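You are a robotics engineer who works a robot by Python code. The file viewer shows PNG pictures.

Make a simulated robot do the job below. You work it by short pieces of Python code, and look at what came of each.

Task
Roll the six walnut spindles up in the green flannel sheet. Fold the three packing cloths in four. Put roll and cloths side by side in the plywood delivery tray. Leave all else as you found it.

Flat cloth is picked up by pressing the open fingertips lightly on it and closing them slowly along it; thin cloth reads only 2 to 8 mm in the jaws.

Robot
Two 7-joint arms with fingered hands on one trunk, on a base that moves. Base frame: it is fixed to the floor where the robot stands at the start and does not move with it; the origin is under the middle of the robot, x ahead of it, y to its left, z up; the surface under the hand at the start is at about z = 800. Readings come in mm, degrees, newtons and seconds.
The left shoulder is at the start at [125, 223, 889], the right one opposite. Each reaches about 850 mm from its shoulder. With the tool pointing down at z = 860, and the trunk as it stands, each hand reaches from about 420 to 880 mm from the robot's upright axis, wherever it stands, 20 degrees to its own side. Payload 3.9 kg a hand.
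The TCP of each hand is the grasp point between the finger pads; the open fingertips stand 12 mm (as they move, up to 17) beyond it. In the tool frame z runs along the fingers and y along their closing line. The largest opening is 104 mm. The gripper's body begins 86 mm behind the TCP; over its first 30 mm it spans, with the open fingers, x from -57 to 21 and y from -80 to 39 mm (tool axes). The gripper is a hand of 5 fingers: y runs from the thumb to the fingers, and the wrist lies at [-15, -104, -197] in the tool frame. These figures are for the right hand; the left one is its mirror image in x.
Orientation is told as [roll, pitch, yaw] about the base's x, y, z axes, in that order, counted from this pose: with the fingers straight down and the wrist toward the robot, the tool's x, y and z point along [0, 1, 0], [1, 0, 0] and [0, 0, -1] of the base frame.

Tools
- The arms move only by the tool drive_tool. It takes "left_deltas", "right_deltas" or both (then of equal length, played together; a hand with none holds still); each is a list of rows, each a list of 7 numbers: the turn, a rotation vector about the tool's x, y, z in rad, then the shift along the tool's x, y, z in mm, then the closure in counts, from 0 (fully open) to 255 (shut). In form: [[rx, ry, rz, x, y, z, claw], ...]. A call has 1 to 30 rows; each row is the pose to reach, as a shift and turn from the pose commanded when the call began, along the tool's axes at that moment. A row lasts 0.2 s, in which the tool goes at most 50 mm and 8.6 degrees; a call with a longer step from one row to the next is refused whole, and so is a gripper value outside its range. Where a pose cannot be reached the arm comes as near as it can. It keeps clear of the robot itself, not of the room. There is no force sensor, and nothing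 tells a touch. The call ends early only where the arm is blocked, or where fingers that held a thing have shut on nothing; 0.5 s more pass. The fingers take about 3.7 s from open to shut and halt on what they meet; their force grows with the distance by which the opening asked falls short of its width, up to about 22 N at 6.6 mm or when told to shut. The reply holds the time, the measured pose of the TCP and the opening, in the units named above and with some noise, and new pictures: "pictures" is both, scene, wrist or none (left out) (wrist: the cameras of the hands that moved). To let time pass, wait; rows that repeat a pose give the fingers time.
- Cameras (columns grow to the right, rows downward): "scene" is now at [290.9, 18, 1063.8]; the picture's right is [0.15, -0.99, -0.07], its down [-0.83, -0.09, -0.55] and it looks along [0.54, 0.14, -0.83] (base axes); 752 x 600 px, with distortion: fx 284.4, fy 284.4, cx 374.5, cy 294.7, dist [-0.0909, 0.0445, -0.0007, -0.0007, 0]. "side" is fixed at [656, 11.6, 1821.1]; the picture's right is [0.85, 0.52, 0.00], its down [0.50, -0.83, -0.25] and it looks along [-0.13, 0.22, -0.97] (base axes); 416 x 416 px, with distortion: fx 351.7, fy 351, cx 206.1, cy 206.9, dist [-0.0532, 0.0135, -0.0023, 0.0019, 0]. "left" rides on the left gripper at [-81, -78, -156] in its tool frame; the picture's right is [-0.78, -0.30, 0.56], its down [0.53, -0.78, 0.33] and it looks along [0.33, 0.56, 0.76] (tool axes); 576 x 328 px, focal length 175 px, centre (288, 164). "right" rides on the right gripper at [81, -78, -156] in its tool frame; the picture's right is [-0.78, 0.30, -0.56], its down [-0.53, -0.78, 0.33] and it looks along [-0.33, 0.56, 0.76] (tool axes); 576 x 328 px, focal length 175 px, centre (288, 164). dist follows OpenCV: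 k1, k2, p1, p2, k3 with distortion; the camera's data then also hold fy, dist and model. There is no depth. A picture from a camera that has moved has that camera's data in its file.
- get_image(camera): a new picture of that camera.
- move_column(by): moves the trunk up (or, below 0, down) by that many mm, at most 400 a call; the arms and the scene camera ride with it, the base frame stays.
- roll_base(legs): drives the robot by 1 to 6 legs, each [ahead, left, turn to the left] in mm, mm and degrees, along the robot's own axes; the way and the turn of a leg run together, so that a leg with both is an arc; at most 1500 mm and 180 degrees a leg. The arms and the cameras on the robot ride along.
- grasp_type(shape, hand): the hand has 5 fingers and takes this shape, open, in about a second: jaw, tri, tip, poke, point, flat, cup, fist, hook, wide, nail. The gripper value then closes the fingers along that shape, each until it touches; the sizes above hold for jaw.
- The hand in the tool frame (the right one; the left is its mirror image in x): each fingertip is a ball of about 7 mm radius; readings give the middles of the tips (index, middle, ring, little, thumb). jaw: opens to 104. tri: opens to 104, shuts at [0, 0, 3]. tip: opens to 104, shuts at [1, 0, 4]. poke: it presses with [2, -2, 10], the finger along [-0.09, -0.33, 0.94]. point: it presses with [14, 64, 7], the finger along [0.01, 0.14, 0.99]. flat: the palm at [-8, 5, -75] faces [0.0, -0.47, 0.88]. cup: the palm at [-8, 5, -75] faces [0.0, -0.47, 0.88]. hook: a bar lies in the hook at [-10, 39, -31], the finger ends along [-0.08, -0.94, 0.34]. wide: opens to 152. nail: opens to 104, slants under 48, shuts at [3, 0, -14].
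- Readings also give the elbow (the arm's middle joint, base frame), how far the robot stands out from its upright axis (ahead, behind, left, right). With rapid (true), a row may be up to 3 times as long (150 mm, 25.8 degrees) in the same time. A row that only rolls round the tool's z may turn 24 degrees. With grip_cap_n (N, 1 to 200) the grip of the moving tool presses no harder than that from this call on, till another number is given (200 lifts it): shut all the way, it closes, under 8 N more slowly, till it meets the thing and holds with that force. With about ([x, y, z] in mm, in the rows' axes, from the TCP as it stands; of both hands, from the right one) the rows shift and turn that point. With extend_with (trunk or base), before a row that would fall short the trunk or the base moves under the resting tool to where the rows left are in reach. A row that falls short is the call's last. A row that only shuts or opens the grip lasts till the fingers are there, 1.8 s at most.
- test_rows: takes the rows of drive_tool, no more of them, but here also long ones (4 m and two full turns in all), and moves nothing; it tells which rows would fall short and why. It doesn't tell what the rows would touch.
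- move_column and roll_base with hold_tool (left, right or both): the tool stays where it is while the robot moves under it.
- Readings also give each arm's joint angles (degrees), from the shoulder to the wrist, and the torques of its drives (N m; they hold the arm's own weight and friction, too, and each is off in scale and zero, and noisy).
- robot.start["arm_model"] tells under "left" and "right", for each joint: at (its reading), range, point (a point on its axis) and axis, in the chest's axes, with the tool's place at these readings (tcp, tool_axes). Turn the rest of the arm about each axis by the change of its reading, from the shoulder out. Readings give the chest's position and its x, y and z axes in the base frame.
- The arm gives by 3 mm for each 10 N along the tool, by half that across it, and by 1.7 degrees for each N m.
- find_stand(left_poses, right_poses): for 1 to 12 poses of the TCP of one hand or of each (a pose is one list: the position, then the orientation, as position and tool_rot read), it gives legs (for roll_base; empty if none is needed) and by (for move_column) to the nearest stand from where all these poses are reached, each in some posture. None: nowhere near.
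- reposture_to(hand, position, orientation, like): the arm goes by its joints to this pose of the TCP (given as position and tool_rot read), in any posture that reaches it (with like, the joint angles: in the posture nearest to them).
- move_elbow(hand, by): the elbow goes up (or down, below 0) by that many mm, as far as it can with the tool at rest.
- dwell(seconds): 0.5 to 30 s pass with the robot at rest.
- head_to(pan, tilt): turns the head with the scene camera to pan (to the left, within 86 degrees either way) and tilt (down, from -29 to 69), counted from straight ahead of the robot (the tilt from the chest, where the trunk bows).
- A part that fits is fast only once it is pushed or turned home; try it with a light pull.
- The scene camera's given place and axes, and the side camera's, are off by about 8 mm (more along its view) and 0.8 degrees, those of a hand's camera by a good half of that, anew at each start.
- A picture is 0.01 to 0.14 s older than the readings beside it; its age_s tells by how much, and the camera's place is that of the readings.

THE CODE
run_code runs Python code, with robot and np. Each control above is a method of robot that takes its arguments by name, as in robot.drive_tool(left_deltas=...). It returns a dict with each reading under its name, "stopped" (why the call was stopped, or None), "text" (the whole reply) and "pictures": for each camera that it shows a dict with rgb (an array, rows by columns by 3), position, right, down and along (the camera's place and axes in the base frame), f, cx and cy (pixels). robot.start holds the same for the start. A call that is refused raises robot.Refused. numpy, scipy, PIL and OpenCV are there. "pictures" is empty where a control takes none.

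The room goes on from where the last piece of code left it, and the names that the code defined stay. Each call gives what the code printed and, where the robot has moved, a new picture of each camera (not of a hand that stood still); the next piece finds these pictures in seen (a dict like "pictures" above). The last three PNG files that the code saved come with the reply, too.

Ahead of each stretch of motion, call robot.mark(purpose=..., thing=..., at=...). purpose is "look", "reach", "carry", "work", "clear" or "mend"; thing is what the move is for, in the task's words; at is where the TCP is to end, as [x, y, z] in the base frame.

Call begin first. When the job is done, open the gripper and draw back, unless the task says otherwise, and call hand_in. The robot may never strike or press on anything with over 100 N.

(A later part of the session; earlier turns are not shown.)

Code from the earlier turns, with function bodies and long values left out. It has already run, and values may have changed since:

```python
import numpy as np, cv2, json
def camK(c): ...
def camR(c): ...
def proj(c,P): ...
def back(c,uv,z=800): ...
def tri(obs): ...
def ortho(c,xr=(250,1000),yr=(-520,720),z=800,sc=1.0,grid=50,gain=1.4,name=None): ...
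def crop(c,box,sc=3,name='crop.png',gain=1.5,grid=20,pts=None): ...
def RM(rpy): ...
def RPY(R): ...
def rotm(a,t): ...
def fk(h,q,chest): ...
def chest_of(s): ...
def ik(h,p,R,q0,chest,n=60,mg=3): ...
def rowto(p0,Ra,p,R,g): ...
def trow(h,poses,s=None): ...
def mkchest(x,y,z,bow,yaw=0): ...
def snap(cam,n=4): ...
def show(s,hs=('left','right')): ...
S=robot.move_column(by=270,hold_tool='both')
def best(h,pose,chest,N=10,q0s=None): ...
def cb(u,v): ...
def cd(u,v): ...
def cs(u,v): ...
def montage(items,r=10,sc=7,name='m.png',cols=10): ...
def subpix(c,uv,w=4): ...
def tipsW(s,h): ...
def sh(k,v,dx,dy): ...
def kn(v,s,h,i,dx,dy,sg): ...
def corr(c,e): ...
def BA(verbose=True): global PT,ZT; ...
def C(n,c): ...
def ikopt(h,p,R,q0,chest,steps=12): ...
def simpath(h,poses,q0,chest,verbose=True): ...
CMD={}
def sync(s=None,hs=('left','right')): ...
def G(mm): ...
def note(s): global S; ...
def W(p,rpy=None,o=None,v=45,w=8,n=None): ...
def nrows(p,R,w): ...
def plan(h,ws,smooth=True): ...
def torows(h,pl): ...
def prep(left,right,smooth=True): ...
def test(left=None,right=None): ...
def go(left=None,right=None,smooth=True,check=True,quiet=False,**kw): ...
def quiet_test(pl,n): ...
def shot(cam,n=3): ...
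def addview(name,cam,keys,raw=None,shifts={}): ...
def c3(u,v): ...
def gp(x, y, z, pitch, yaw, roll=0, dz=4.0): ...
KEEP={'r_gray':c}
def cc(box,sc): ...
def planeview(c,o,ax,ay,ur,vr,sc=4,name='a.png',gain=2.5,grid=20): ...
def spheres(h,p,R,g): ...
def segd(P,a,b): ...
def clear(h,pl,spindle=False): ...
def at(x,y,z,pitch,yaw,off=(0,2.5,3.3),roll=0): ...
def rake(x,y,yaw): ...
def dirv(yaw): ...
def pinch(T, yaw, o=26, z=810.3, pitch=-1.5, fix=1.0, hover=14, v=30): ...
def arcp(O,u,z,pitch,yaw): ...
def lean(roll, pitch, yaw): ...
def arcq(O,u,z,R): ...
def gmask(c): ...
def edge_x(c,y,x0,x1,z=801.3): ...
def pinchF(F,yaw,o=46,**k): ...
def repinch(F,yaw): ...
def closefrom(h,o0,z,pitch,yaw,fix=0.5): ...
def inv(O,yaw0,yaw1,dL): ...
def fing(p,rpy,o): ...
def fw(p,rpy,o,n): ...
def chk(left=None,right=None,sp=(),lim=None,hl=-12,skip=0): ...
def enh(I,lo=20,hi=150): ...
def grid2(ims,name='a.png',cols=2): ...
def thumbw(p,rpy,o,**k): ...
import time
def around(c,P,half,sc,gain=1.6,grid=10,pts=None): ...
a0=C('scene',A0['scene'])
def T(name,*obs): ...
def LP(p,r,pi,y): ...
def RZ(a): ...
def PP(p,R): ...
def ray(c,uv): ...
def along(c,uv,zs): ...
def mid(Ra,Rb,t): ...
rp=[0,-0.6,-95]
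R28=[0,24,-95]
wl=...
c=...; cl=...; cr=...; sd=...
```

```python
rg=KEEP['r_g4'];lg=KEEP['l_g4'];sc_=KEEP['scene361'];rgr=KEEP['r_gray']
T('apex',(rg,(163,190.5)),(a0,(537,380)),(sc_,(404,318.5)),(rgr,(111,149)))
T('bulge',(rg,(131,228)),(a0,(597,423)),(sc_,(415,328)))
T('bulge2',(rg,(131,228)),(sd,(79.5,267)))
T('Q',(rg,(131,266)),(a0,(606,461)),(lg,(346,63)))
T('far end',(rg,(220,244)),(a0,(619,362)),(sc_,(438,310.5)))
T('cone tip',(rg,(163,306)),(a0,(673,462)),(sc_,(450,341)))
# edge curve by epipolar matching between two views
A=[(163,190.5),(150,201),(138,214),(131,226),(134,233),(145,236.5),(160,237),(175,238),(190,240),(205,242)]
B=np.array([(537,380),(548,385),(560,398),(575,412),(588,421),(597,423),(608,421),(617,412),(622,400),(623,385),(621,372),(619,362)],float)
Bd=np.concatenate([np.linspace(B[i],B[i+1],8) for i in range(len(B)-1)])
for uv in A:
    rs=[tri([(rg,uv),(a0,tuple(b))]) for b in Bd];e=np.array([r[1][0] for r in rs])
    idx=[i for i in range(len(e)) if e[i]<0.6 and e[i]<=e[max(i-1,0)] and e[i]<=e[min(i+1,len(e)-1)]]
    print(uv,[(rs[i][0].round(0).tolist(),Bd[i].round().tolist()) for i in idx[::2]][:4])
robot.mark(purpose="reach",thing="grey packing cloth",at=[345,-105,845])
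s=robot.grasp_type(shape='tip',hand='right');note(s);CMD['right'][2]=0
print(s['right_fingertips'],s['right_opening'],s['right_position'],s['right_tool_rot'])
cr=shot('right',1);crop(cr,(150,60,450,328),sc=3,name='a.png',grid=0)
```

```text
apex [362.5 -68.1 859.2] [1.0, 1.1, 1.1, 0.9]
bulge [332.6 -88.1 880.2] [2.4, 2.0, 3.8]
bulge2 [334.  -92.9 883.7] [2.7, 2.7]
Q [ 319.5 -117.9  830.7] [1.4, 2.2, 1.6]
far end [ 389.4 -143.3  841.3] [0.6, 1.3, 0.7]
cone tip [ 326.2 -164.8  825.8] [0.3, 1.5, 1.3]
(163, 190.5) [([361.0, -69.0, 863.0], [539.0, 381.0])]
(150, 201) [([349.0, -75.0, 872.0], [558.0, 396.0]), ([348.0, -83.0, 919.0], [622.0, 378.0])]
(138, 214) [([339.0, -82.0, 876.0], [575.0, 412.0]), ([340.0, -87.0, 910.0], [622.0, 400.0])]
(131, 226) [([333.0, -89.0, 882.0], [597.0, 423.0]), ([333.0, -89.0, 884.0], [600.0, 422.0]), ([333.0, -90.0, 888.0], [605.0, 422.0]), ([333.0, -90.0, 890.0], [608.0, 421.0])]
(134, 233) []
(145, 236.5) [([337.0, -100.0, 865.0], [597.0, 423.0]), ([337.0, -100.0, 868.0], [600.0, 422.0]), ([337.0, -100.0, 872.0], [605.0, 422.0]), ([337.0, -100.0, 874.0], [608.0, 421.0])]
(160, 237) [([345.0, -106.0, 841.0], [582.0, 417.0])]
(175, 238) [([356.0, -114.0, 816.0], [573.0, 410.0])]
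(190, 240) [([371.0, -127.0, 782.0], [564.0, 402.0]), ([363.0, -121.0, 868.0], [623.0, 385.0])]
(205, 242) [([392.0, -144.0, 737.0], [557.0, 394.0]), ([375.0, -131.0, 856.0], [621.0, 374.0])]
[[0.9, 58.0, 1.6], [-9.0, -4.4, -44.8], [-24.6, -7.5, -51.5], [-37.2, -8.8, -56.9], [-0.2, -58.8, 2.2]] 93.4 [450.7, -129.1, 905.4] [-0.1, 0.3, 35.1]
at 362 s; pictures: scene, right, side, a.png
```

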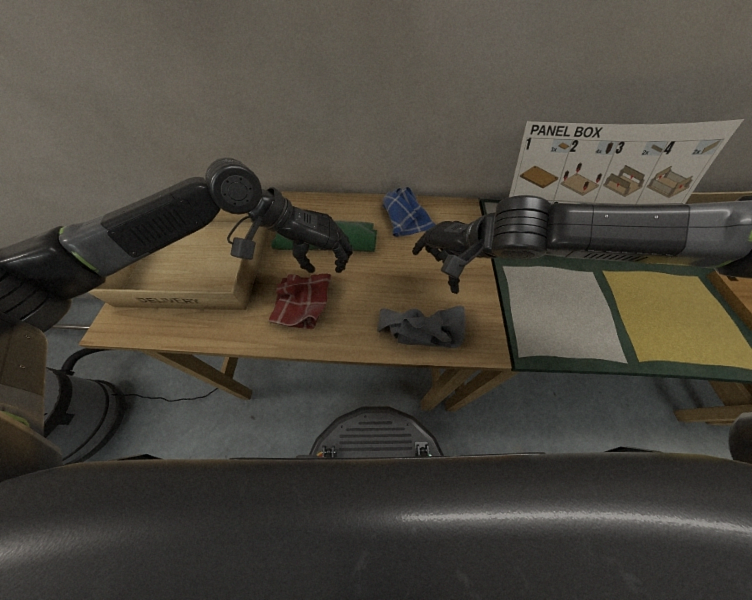

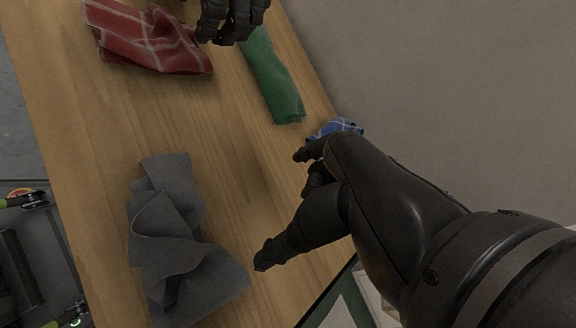

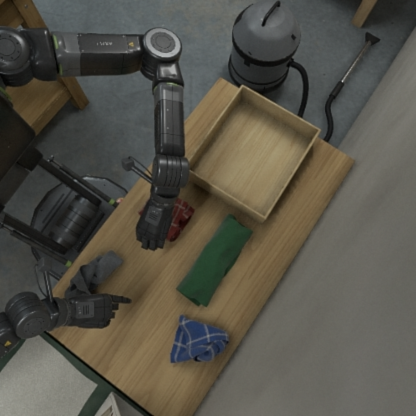

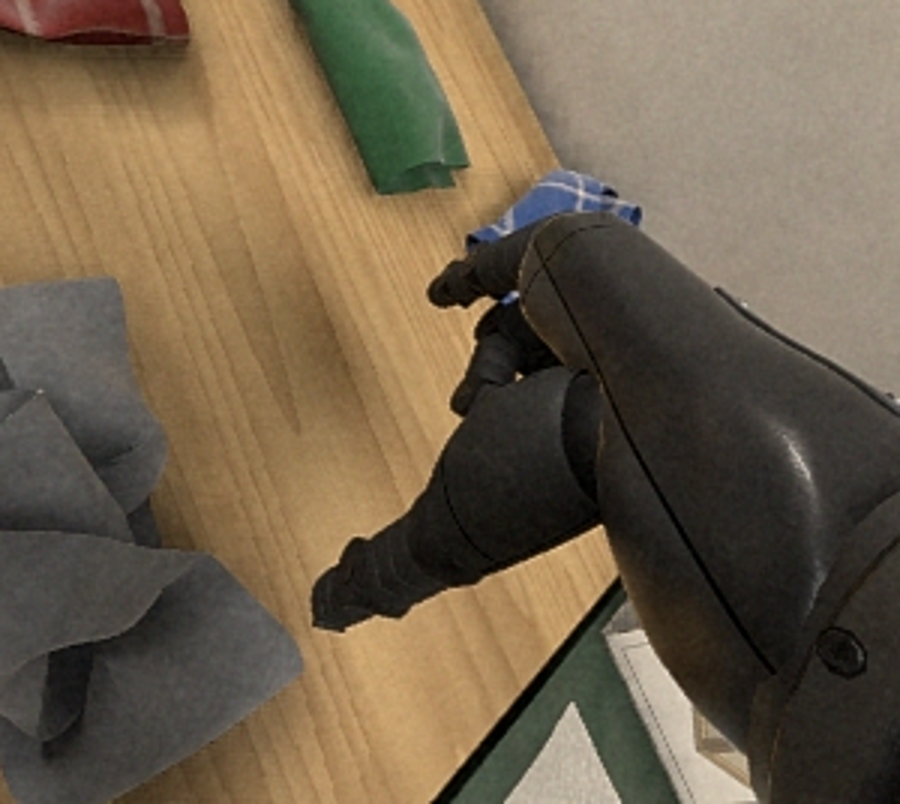

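```python
rpG=[0,0,50]
wr=[W([385,-118,905],[0,0,45],o=50,n=3),W([353,-111,892],rpG,o=28,n=3)]
wl=[W([500,200,965],RZ(-30)@lean(-60,0,0),o=34,v=25)]
if chk(left=wl,right=wr):
    go(left=wl,right=wr,grip_cap_n=200)
    print(S['right_fingertips'])
    cr=shot('right',2);c=shot('scene',2);cl=shot('left',2)
    P=[[352,-112,870],[337,-100,872],[363,-121,868]]
    grid2([around(cr,P[0],75,5,gain=2.2,pts=P),around(c,P[0],47,8,gain=2.4,pts=P),around(cl,P[0],47,8,gain=2.2,pts=P)],'a.png')
```

```text
left {'tray': (80.8, 10), 'wall': (246.6, 9), 'table': (105.6, 1)}
right {'tray': (364.0, 6), 'wall': (284.3, 1), 'table': (80.3, 6)}
hands 131 
10 rows: every row is in reach
left t 367.9 [500.8, 200.6, 965.0] err [0.8 0.6 0. ] [-60.0, 0.1, -30.2] open 35.5 q [55, 57, -61, 79, 138, -61, -13] tq [14.24, 5.27, 7.01, 1.37, 0.87, 0.28, 0.01]
right t 367.9 [353.3, -109.8, 892.5] err [0.3 1.2 0.5] [0.0, -0.1, 49.9] open 25.9 q [84, 56, -108, 137, 42, -48, 47] tq [15.05, 0.17, 4.91, 2.28, -0.45, 0.69, -0.02]
[[-0.2, 20.9, 3.4], [-8.9, -3.8, -47.1], [-25.2, -7.4, -54.5], [-36.3, -8.1, -62.0], [-0.1, -22.3, 2.4]]
at 368 s; pictures: scene, right, left, side, a.png
```

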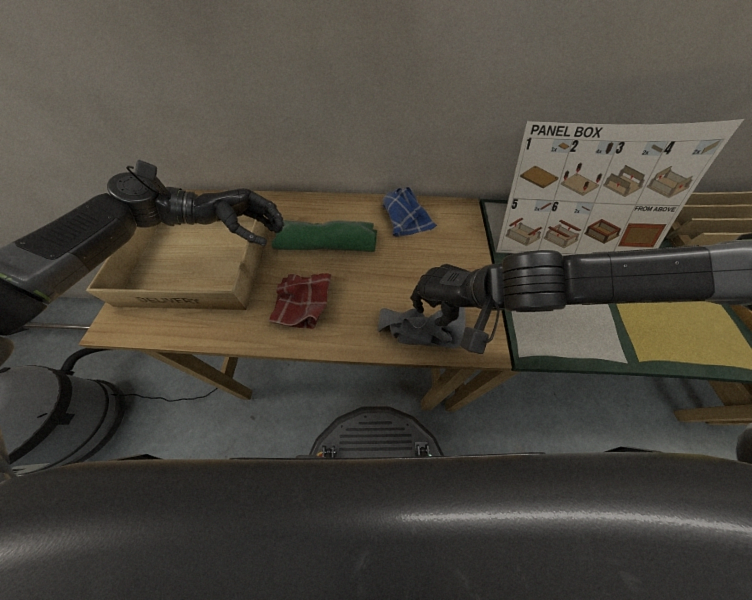

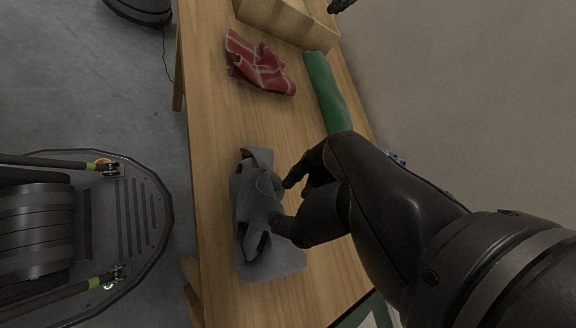

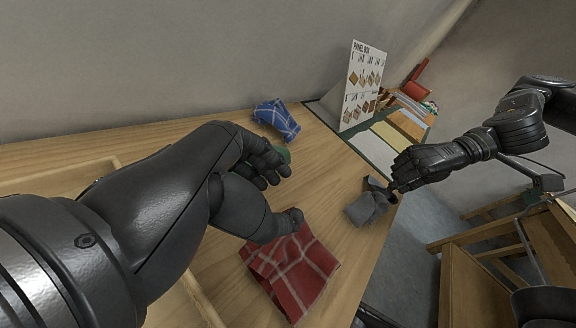

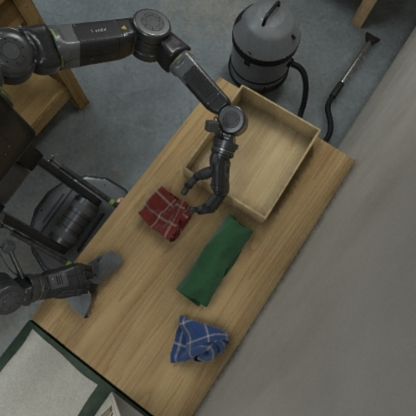

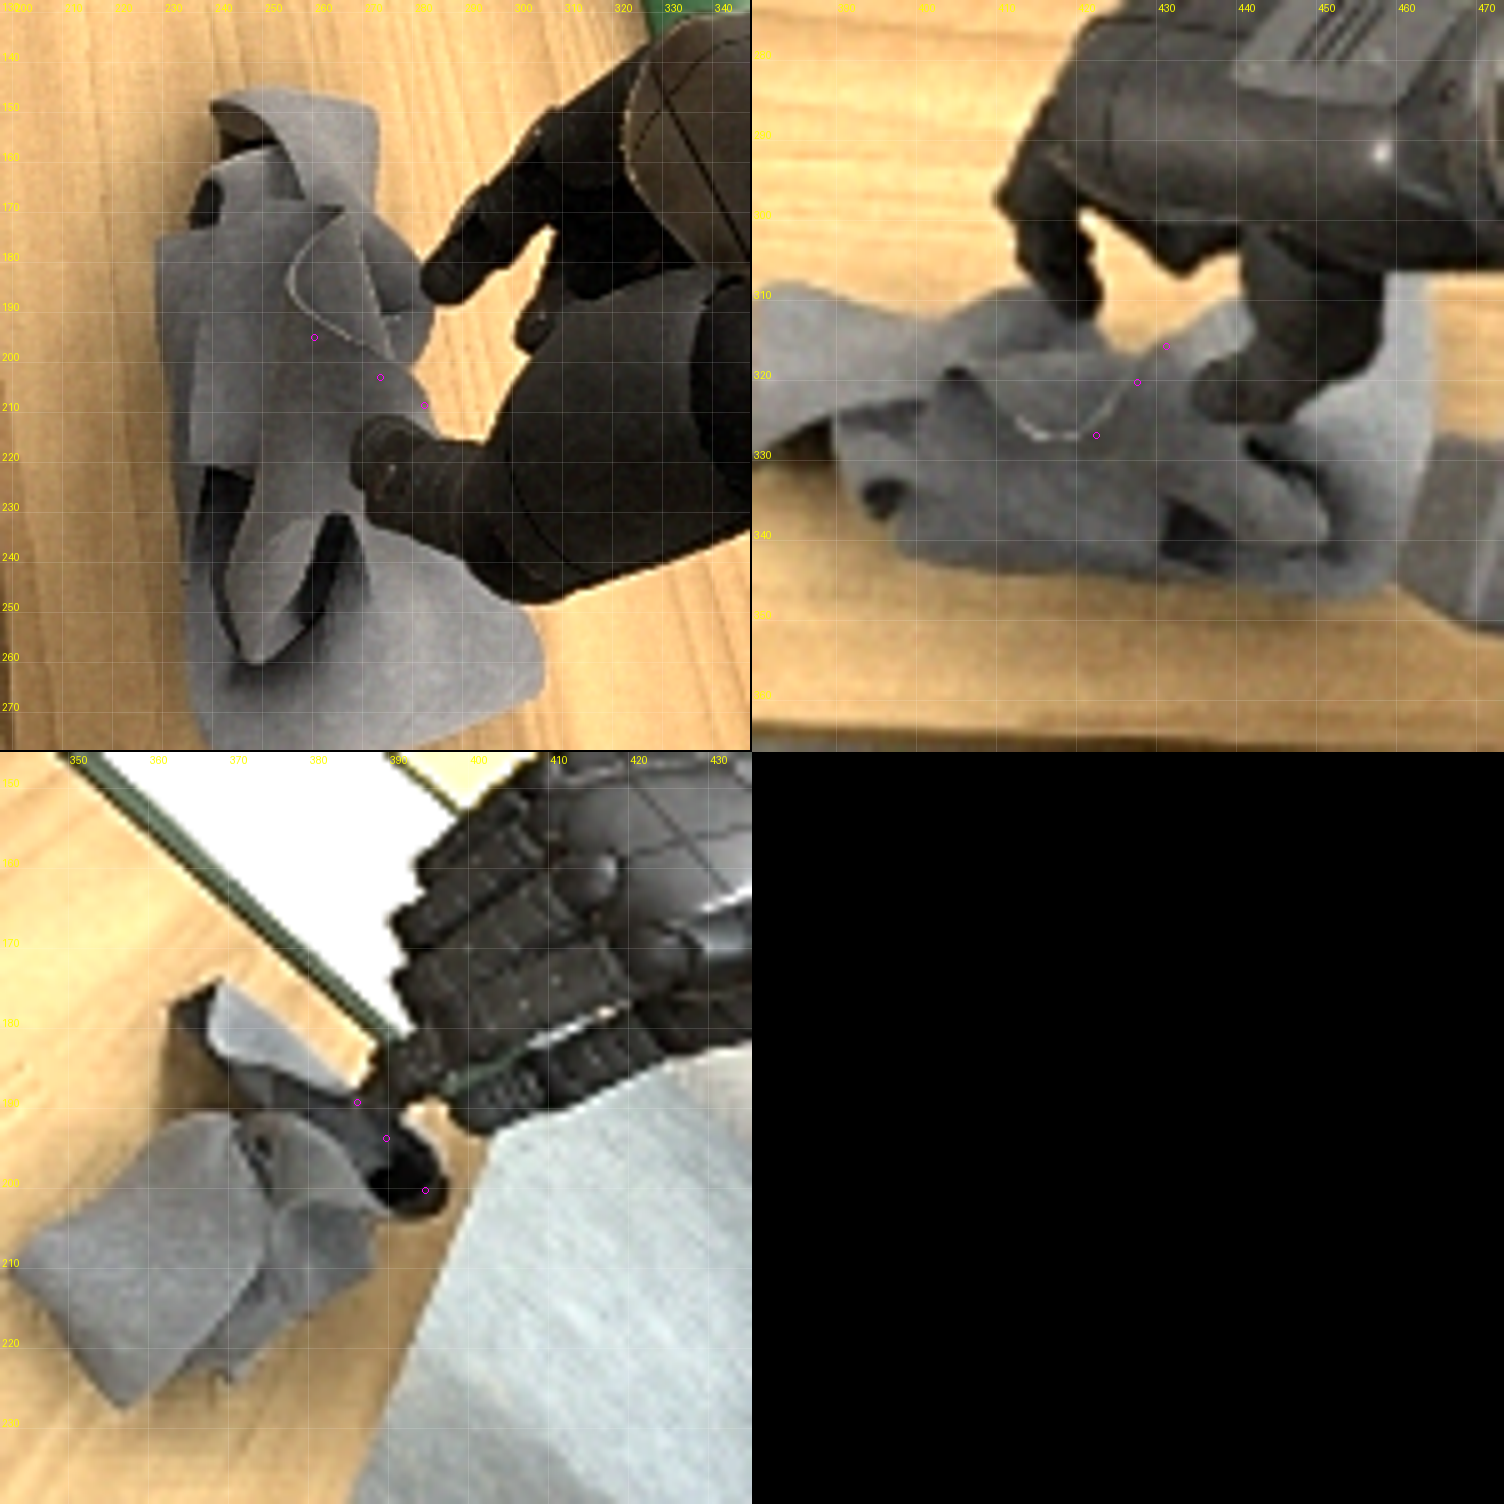

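```python
d=dirv(50);p0=np.array([353,-107,857.])
go(right=[W(p0,rpG,o=28,v=10)],grip_cap_n=200)
go(right=[W(p0-d*4+[0,0,-1],rpG,o=0,n=6),W(None,None,o=0,n=2)],smooth=False,grip_cap_n=200)
print(S['right_fingertips'])
robot.mark(purpose="work",thing="grey packing cloth",at=[470,-20,1150])
go(right=[W([375,-100,900],rpG,v=14)],grip_cap_n=200)
cr=shot('right',1);c=shot('scene',1);cl=shot('left',1)
P=CMD['right'][0]
grid2([around(cr,P,75,5,gain=2.2),around(c,P,47,8,gain=2.4),around(cl,P,47,8,gain=2.2)],'a.png')
print(S['right_fingertips'])
```

```text
right t 369.1 [353.3, -105.7, 857.5] err [0.3 1.3 0.5] [0.0, -0.1, 49.9] open 25.9 q [78, 54, -109, 133, 35, -47, 49] tq [15.07, 1.72, 5.01, 3.75, -0.56, 0.68, 0.0]
right t 371.3 [350.9, -109.0, 856.5] err [0.5 1.1 0.5] [0.0, -0.1, 49.9] open 9.2 q [78, 54, -109, 134, 35, -46, 49] tq [15.65, 1.2, 4.85, 3.18, -0.46, 0.68, -0.03]
[[1.5, 6.3, 1.4], [-9.0, -2.7, -59.8], [-24.7, -3.6, -65.1], [-37.3, -5.1, -71.5], [-0.4, -5.3, -0.2]]
right t 373.4 [374.8, -98.7, 900.4] err [-0.2  1.3  0.4] [0.0, -0.1, 49.9] open 9.2 q [87, 52, -108, 133, 46, -47, 46] tq [15.64, 0.64, 5.54, 2.2, -0.55, 0.57, 0.02]
[[1.5, 6.3, 1.4], [-9.0, -2.7, -59.8], [-24.7, -3.6, -65.1], [-37.3, -5.1, -71.5], [-0.4, -5.3, -0.2]]
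at 373 s; pictures: scene, right, side, a.png
```

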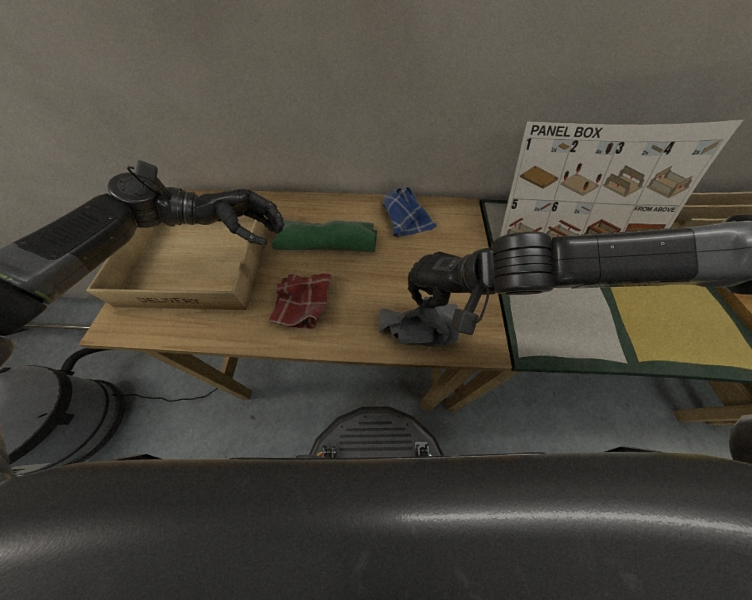

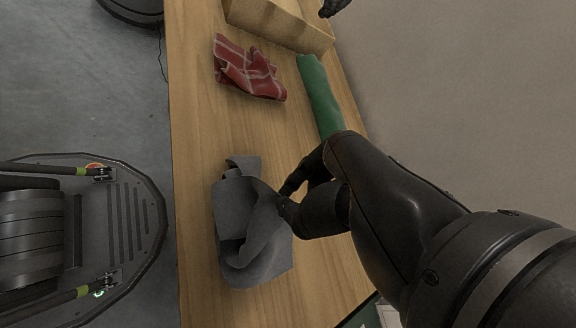

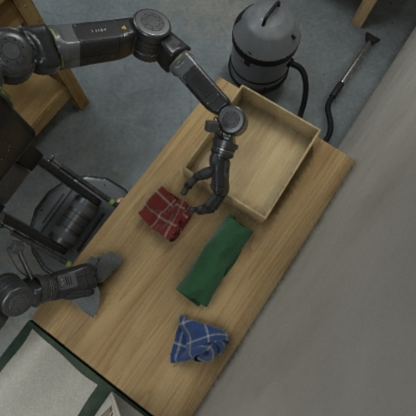

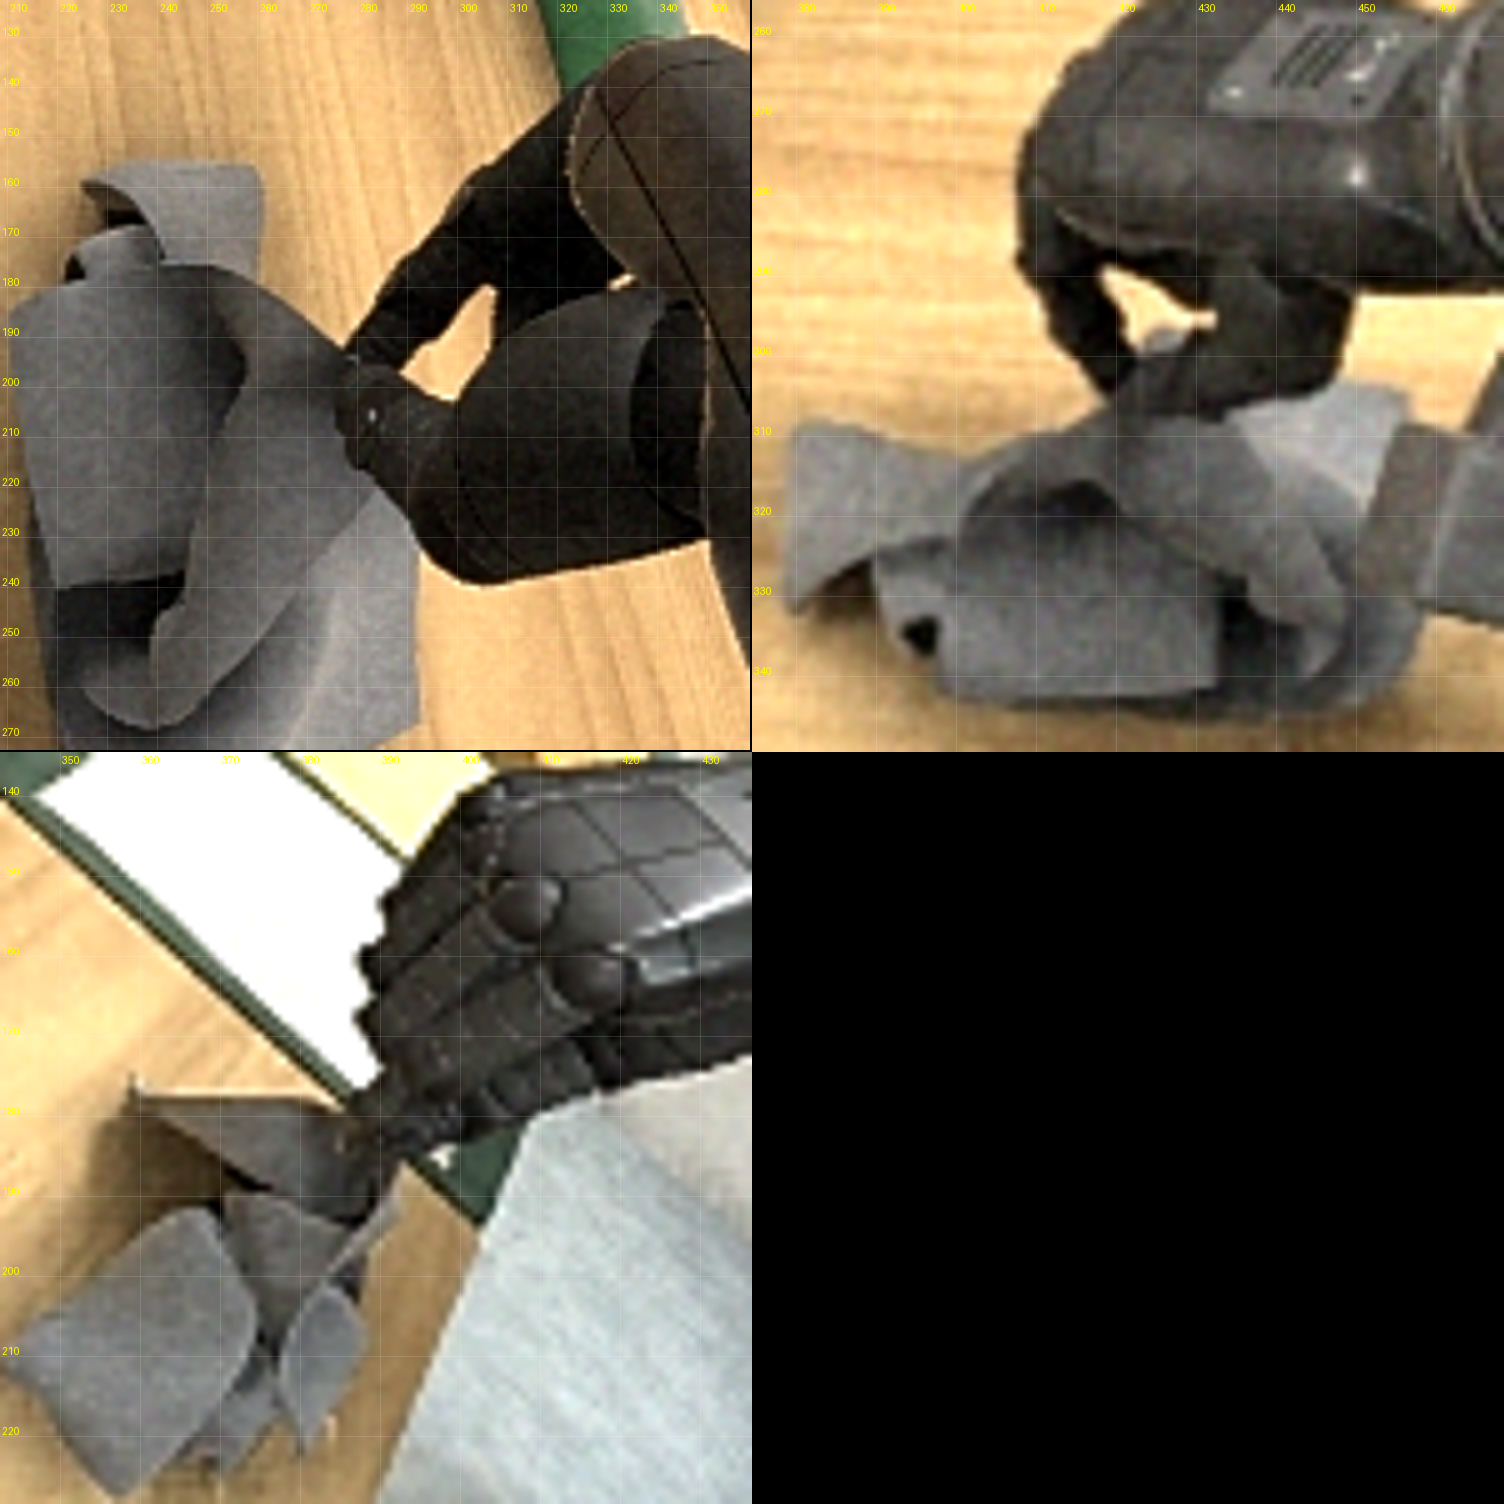

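```python
wr=[W([410,-90,990],[0,0,48],v=28),W([455,-60,1100],[0,0,45],v=28),W([470,-35,1140],[0,0,45],v=14)]
if chk(right=wr):
    go(right=wr,grip_cap_n=200)
    time.sleep(2.5)
    cl=shot('left',1);cr=shot('right',1);c=shot('scene',1);sd=shot('side',1)
    Pq=[470,-35,1000]
    grid2([around(cl,Pq,110,3.4,gain=2.2,grid=20),around(c,Pq,83,4.5,gain=2.4,grid=20),around(sd,Pq,53,7,gain=2),around(cr,Pq,83,4.5,gain=2,grid=20)],'a.png')
```

```text
right {'tray': (360.3, 1), 'wall': (277.4, 13), 'table': (99.6, 1)}
hands 247 
13 rows: every row is in reach
right t 376.5 [469.8, -33.0, 1140.5] err [-0.2  2.   0.5] [-0.2, 0.2, 45.1] open 9.2 q [114, 35, -91, 109, 92, -64, 33] tq [20.81, -0.22, 6.17, -2.69, -0.51, 0.87, 0.01]
at 380 s; pictures: scene, right, side, a.png
```

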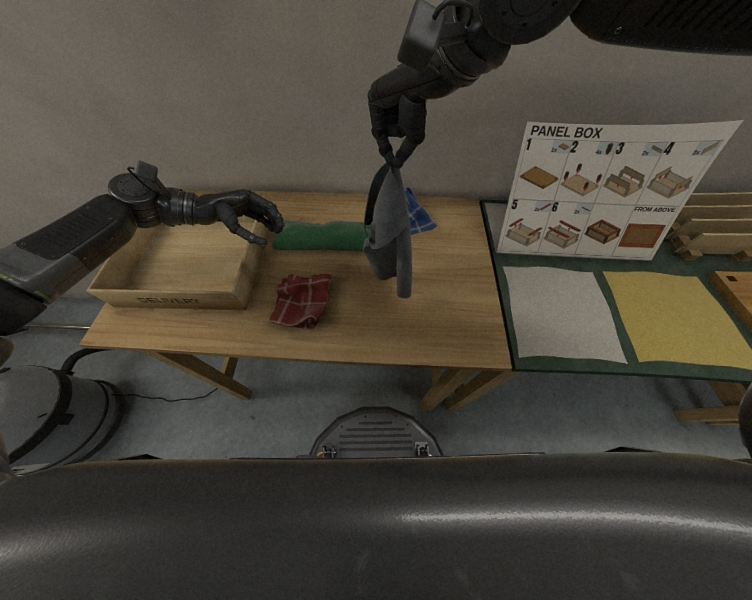

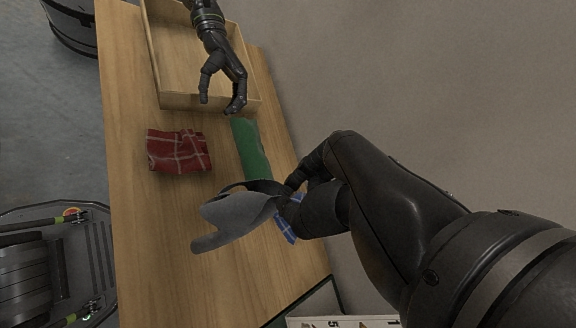

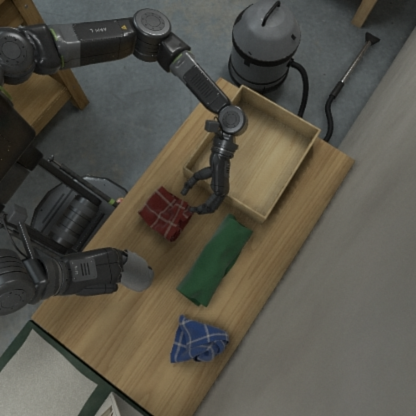

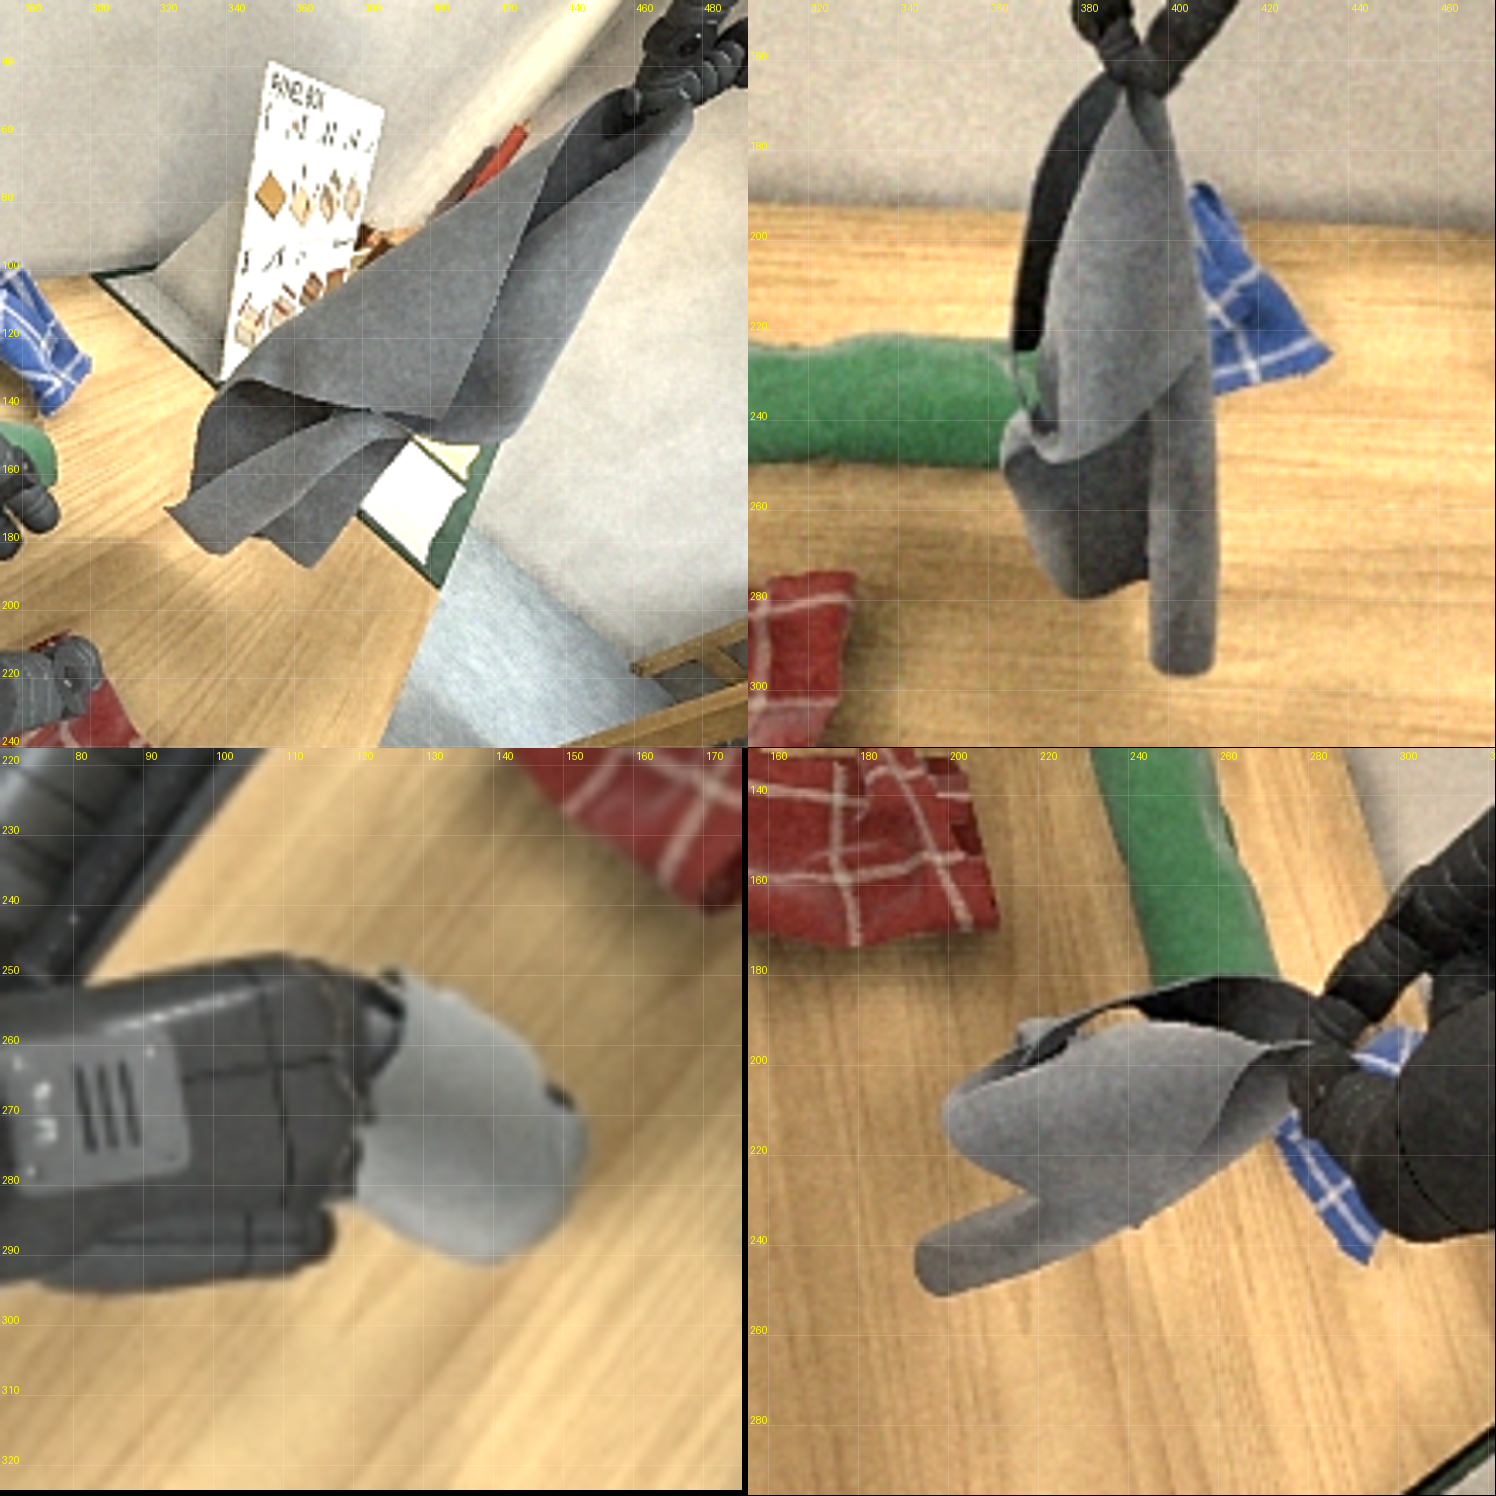

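```python
cl=shot('left',3);cr=shot('right',3);c=shot('scene',3)
grid2([crop(cl,(315,70,440,195),sc=6,name=None,gain=2.4,grid=10),crop(c,(350,200,420,285),sc=8.8,name=None,gain=2.8,grid=10),crop(cr,(190,170,290,240),sc=7.5,name=None,gain=2.6,grid=10)],'a.png')
c1=T('C1',(cl,(402,144)),(c,(371.5,243)))
T('C1',(cl,(402,144)),(cr,(212,203)))
T('edge up',(cl,(421,100)),(c,(364.5,215)))
T('bottom edge',(cl,(346,133)),(c,(364.5,226)))
```

```text
C1 [ 436.4   -2.1 1008.8] [2.2, 2.2]
C1 [ 434.5   -5.7 1008.5] [3.1, 3.1]
edge up [ 459.4    8.2 1063.9] [11.3, 11.3]
bottom edge [514.4  11.5 969.4] [2.3, 2.3]
at 380 s; pictures: a.png
```

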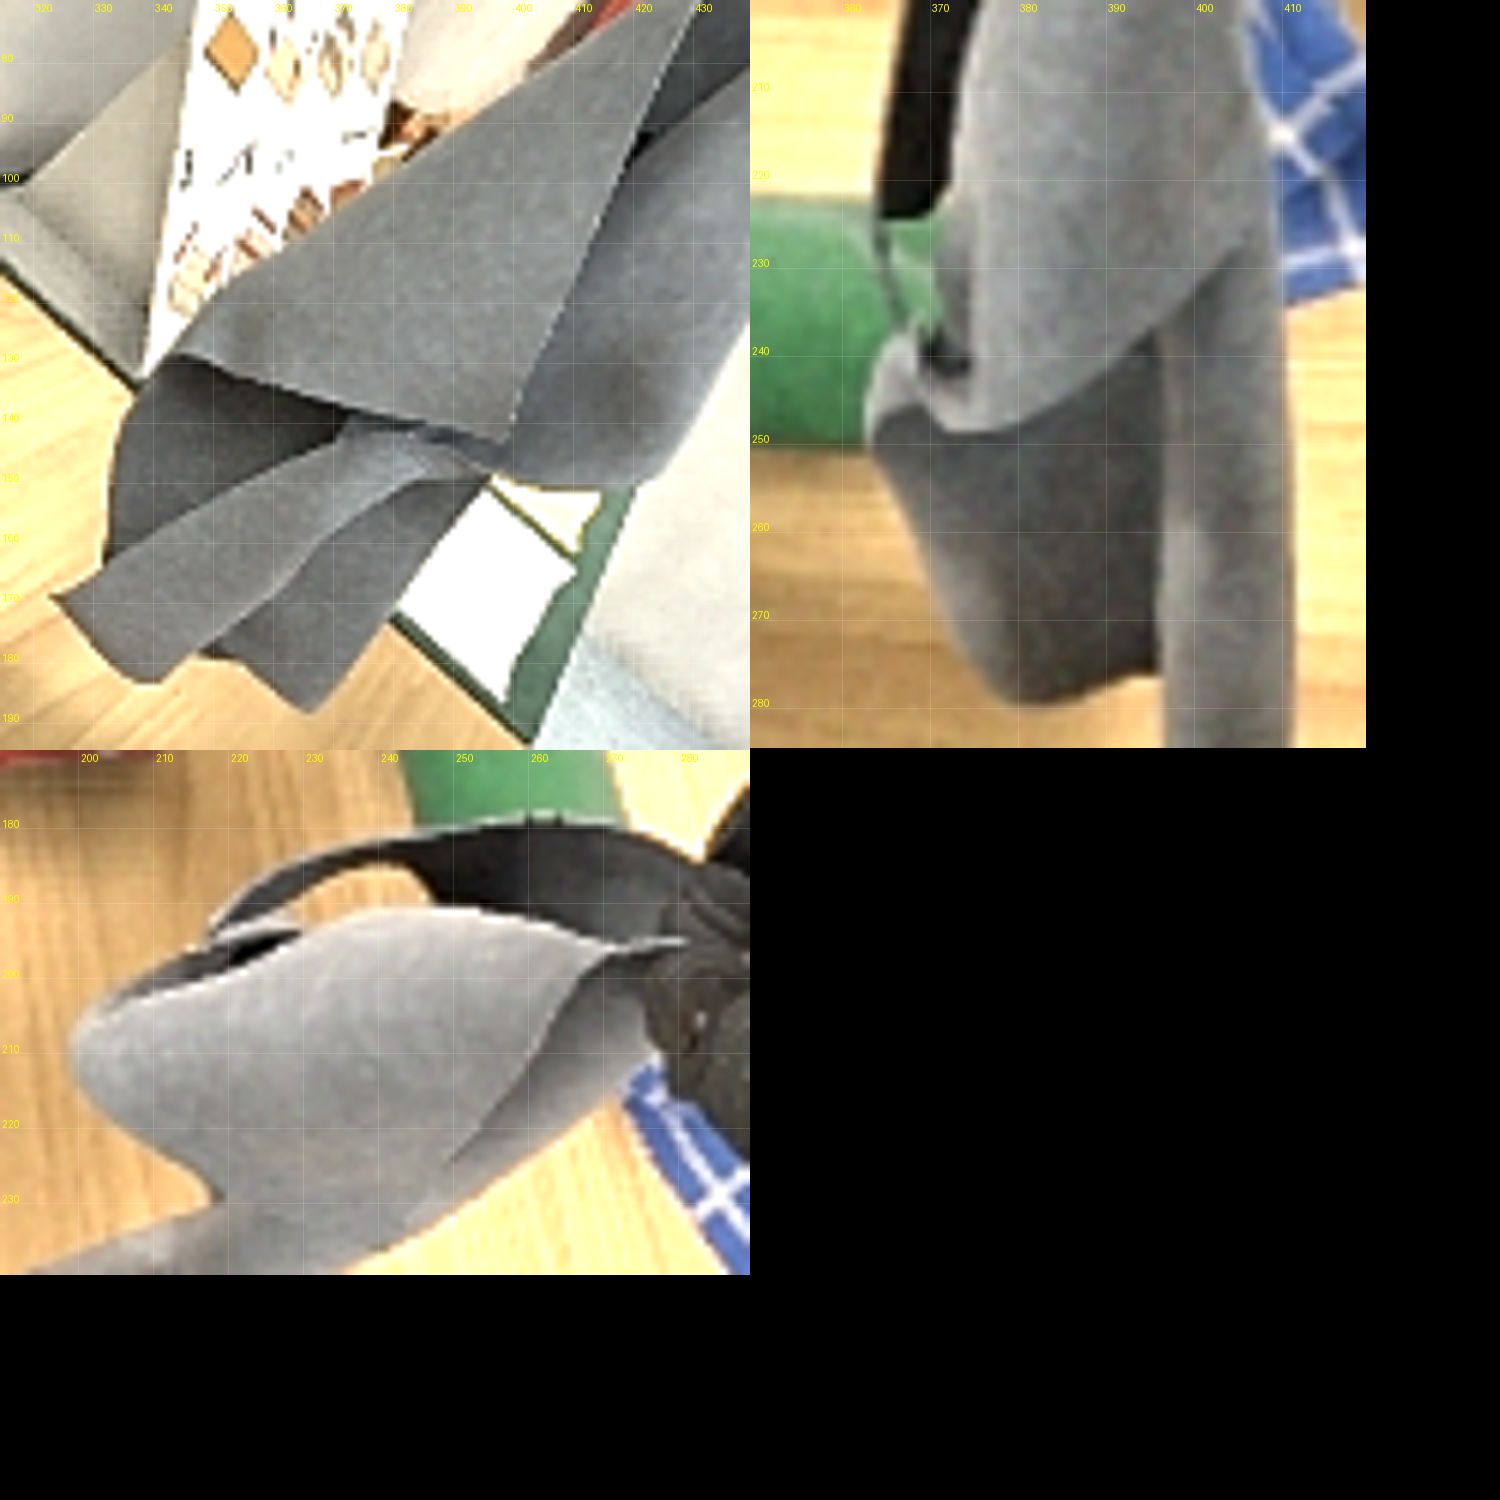

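```python
c1=T('C1',(cl,(398,143)),(c,(368,238)),(cr,(217,193.5)))
ch=chest_of(S)
for y in(-35,-50,-65):
    simpath('right',[[480,-40,1140,0,0,y]],S['right_joint angles'],ch)
for y in(-10,0,10,20):
    simpath('left',[PP([505,10,1015],RZ(y)@lean(-60,0,0))],S['left_joint angles'],ch)
```

```text
C1 [ 443.     5.5 1010.2] [1.1, 1.2, 1.8]
r [480, -40, 1140, 0, 0, -35] err 0 marg 25 dq 10 [132, 11, -111, 100, 95, -90, 115] [298, -274, 1405]
r [480, -40, 1140, 0, 0, -50] err 0 marg 19 dq 11 [132, 6, -113, 93, 101, -96, 126] [301, -247, 1405]
r [480, -40, 1140, 0, 0, -65] err 0 marg 16 dq 10 [134, 1, -117, 86, 110, -99, 134] [297, -218, 1410]
l [505, 10, 1015, -60.0, 0.0, -10.0] err 0 marg 35 dq 20 [51, 44, -56, 109, 73, -36, 62] [242, 433, 1048]
l [505, 10, 1015, -60.0, 0.0, 0.0] err 0 marg 28 dq 31 [51, 46, -59, 116, 48, -37, 90] [238, 439, 1049]
l [505, 10, 1015, -60.0, 0.0, 10.0] err 0 marg 22 dq 31 [43, 41, -51, 122, 30, -49, 102] [227, 418, 1011]
l [505, 10, 1015, -60.0, 0.0, 20.0] err 0 marg 18 dq 33 [38, 35, -49, 126, 16, -61, 111] [223, 392, 983]
at 380 s; pictures: none, as the robot has not moved
```

```python
H=np.array([475,-30,1140.])
c1e=H+RZ(-90)@(c1-np.array(S['right_position']));print(c1e)
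RL=RZ(3)@lean(-60,0,0)
wr=[W(H,[0,0,-45],w=5.5)]
wl=[W(None,None,n=6),W(c1e+[0,0,10]-50*RL[:,2],RL,o=26,n=11)]
if chk(left=wl,right=wr):
    robot.mark(purpose="reach",thing="grey packing cloth, corner",at=c1e.tolist())
    s=robot.grasp_type(shape='tip',hand='left');note(s);CMD['left'][2]=0
    wl=[W(c1e+[0,0,10]-50*RL[:,2]+[0,60,0],mid(CMD['left'][1],RL,.6),o=50,n=10),W(c1e+[0,0,10]-50*RL[:,2],RL,o=26,n=7)]
    go(left=wl,right=wr,grip_cap_n=200)
    time.sleep(2.5)
    cl=shot('left',2);cr=shot('right',2);c=shot('scene',2);sd=shot('side',2)
    P=[c1e]
    grid2([around(cl,c1e,75,5,gain=2.2,pts=P),around(c,c1e,47,8,gain=2.4,pts=P),around(sd,c1e,37,10,gain=2,pts=P),around(cr,c1e,47,8,gain=2.2,pts=P)],'a.png')
```

```text
[ 513.53367231   -3.24686364 1009.69409806]
left {'tray': (80.9, 1), 'wall': (247.2, 6), 'table': (125.2, 1)}
right {'tray': (401.3, 3), 'wall': (278.0, 1), 'table': (328.3, 1)}
hands 66 
17 rows: every row is in reach
left t 385.1 [512.1, 40.9, 1045.0] err [0.8 0.9 0.3] [-60.3, -0.1, 3.1] open 24.7 q [69, 55, -76, 119, 45, -30, 106] tq [13.13, 1.78, 7.44, 1.03, -0.45, 0.91, -0.01]
right t 385.1 [475.1, -28.4, 1139.5] err [ 0.1  1.6 -0.5] [-0.2, 0.1, -44.8] open 4.3 q [125, 9, -103, 96, 93, -103, 124] tq [20.91, 1.52, 5.25, -4.27, -0.72, -0.39, -0.05]
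at 388 s; pictures: scene, right, left, side, a.png
```

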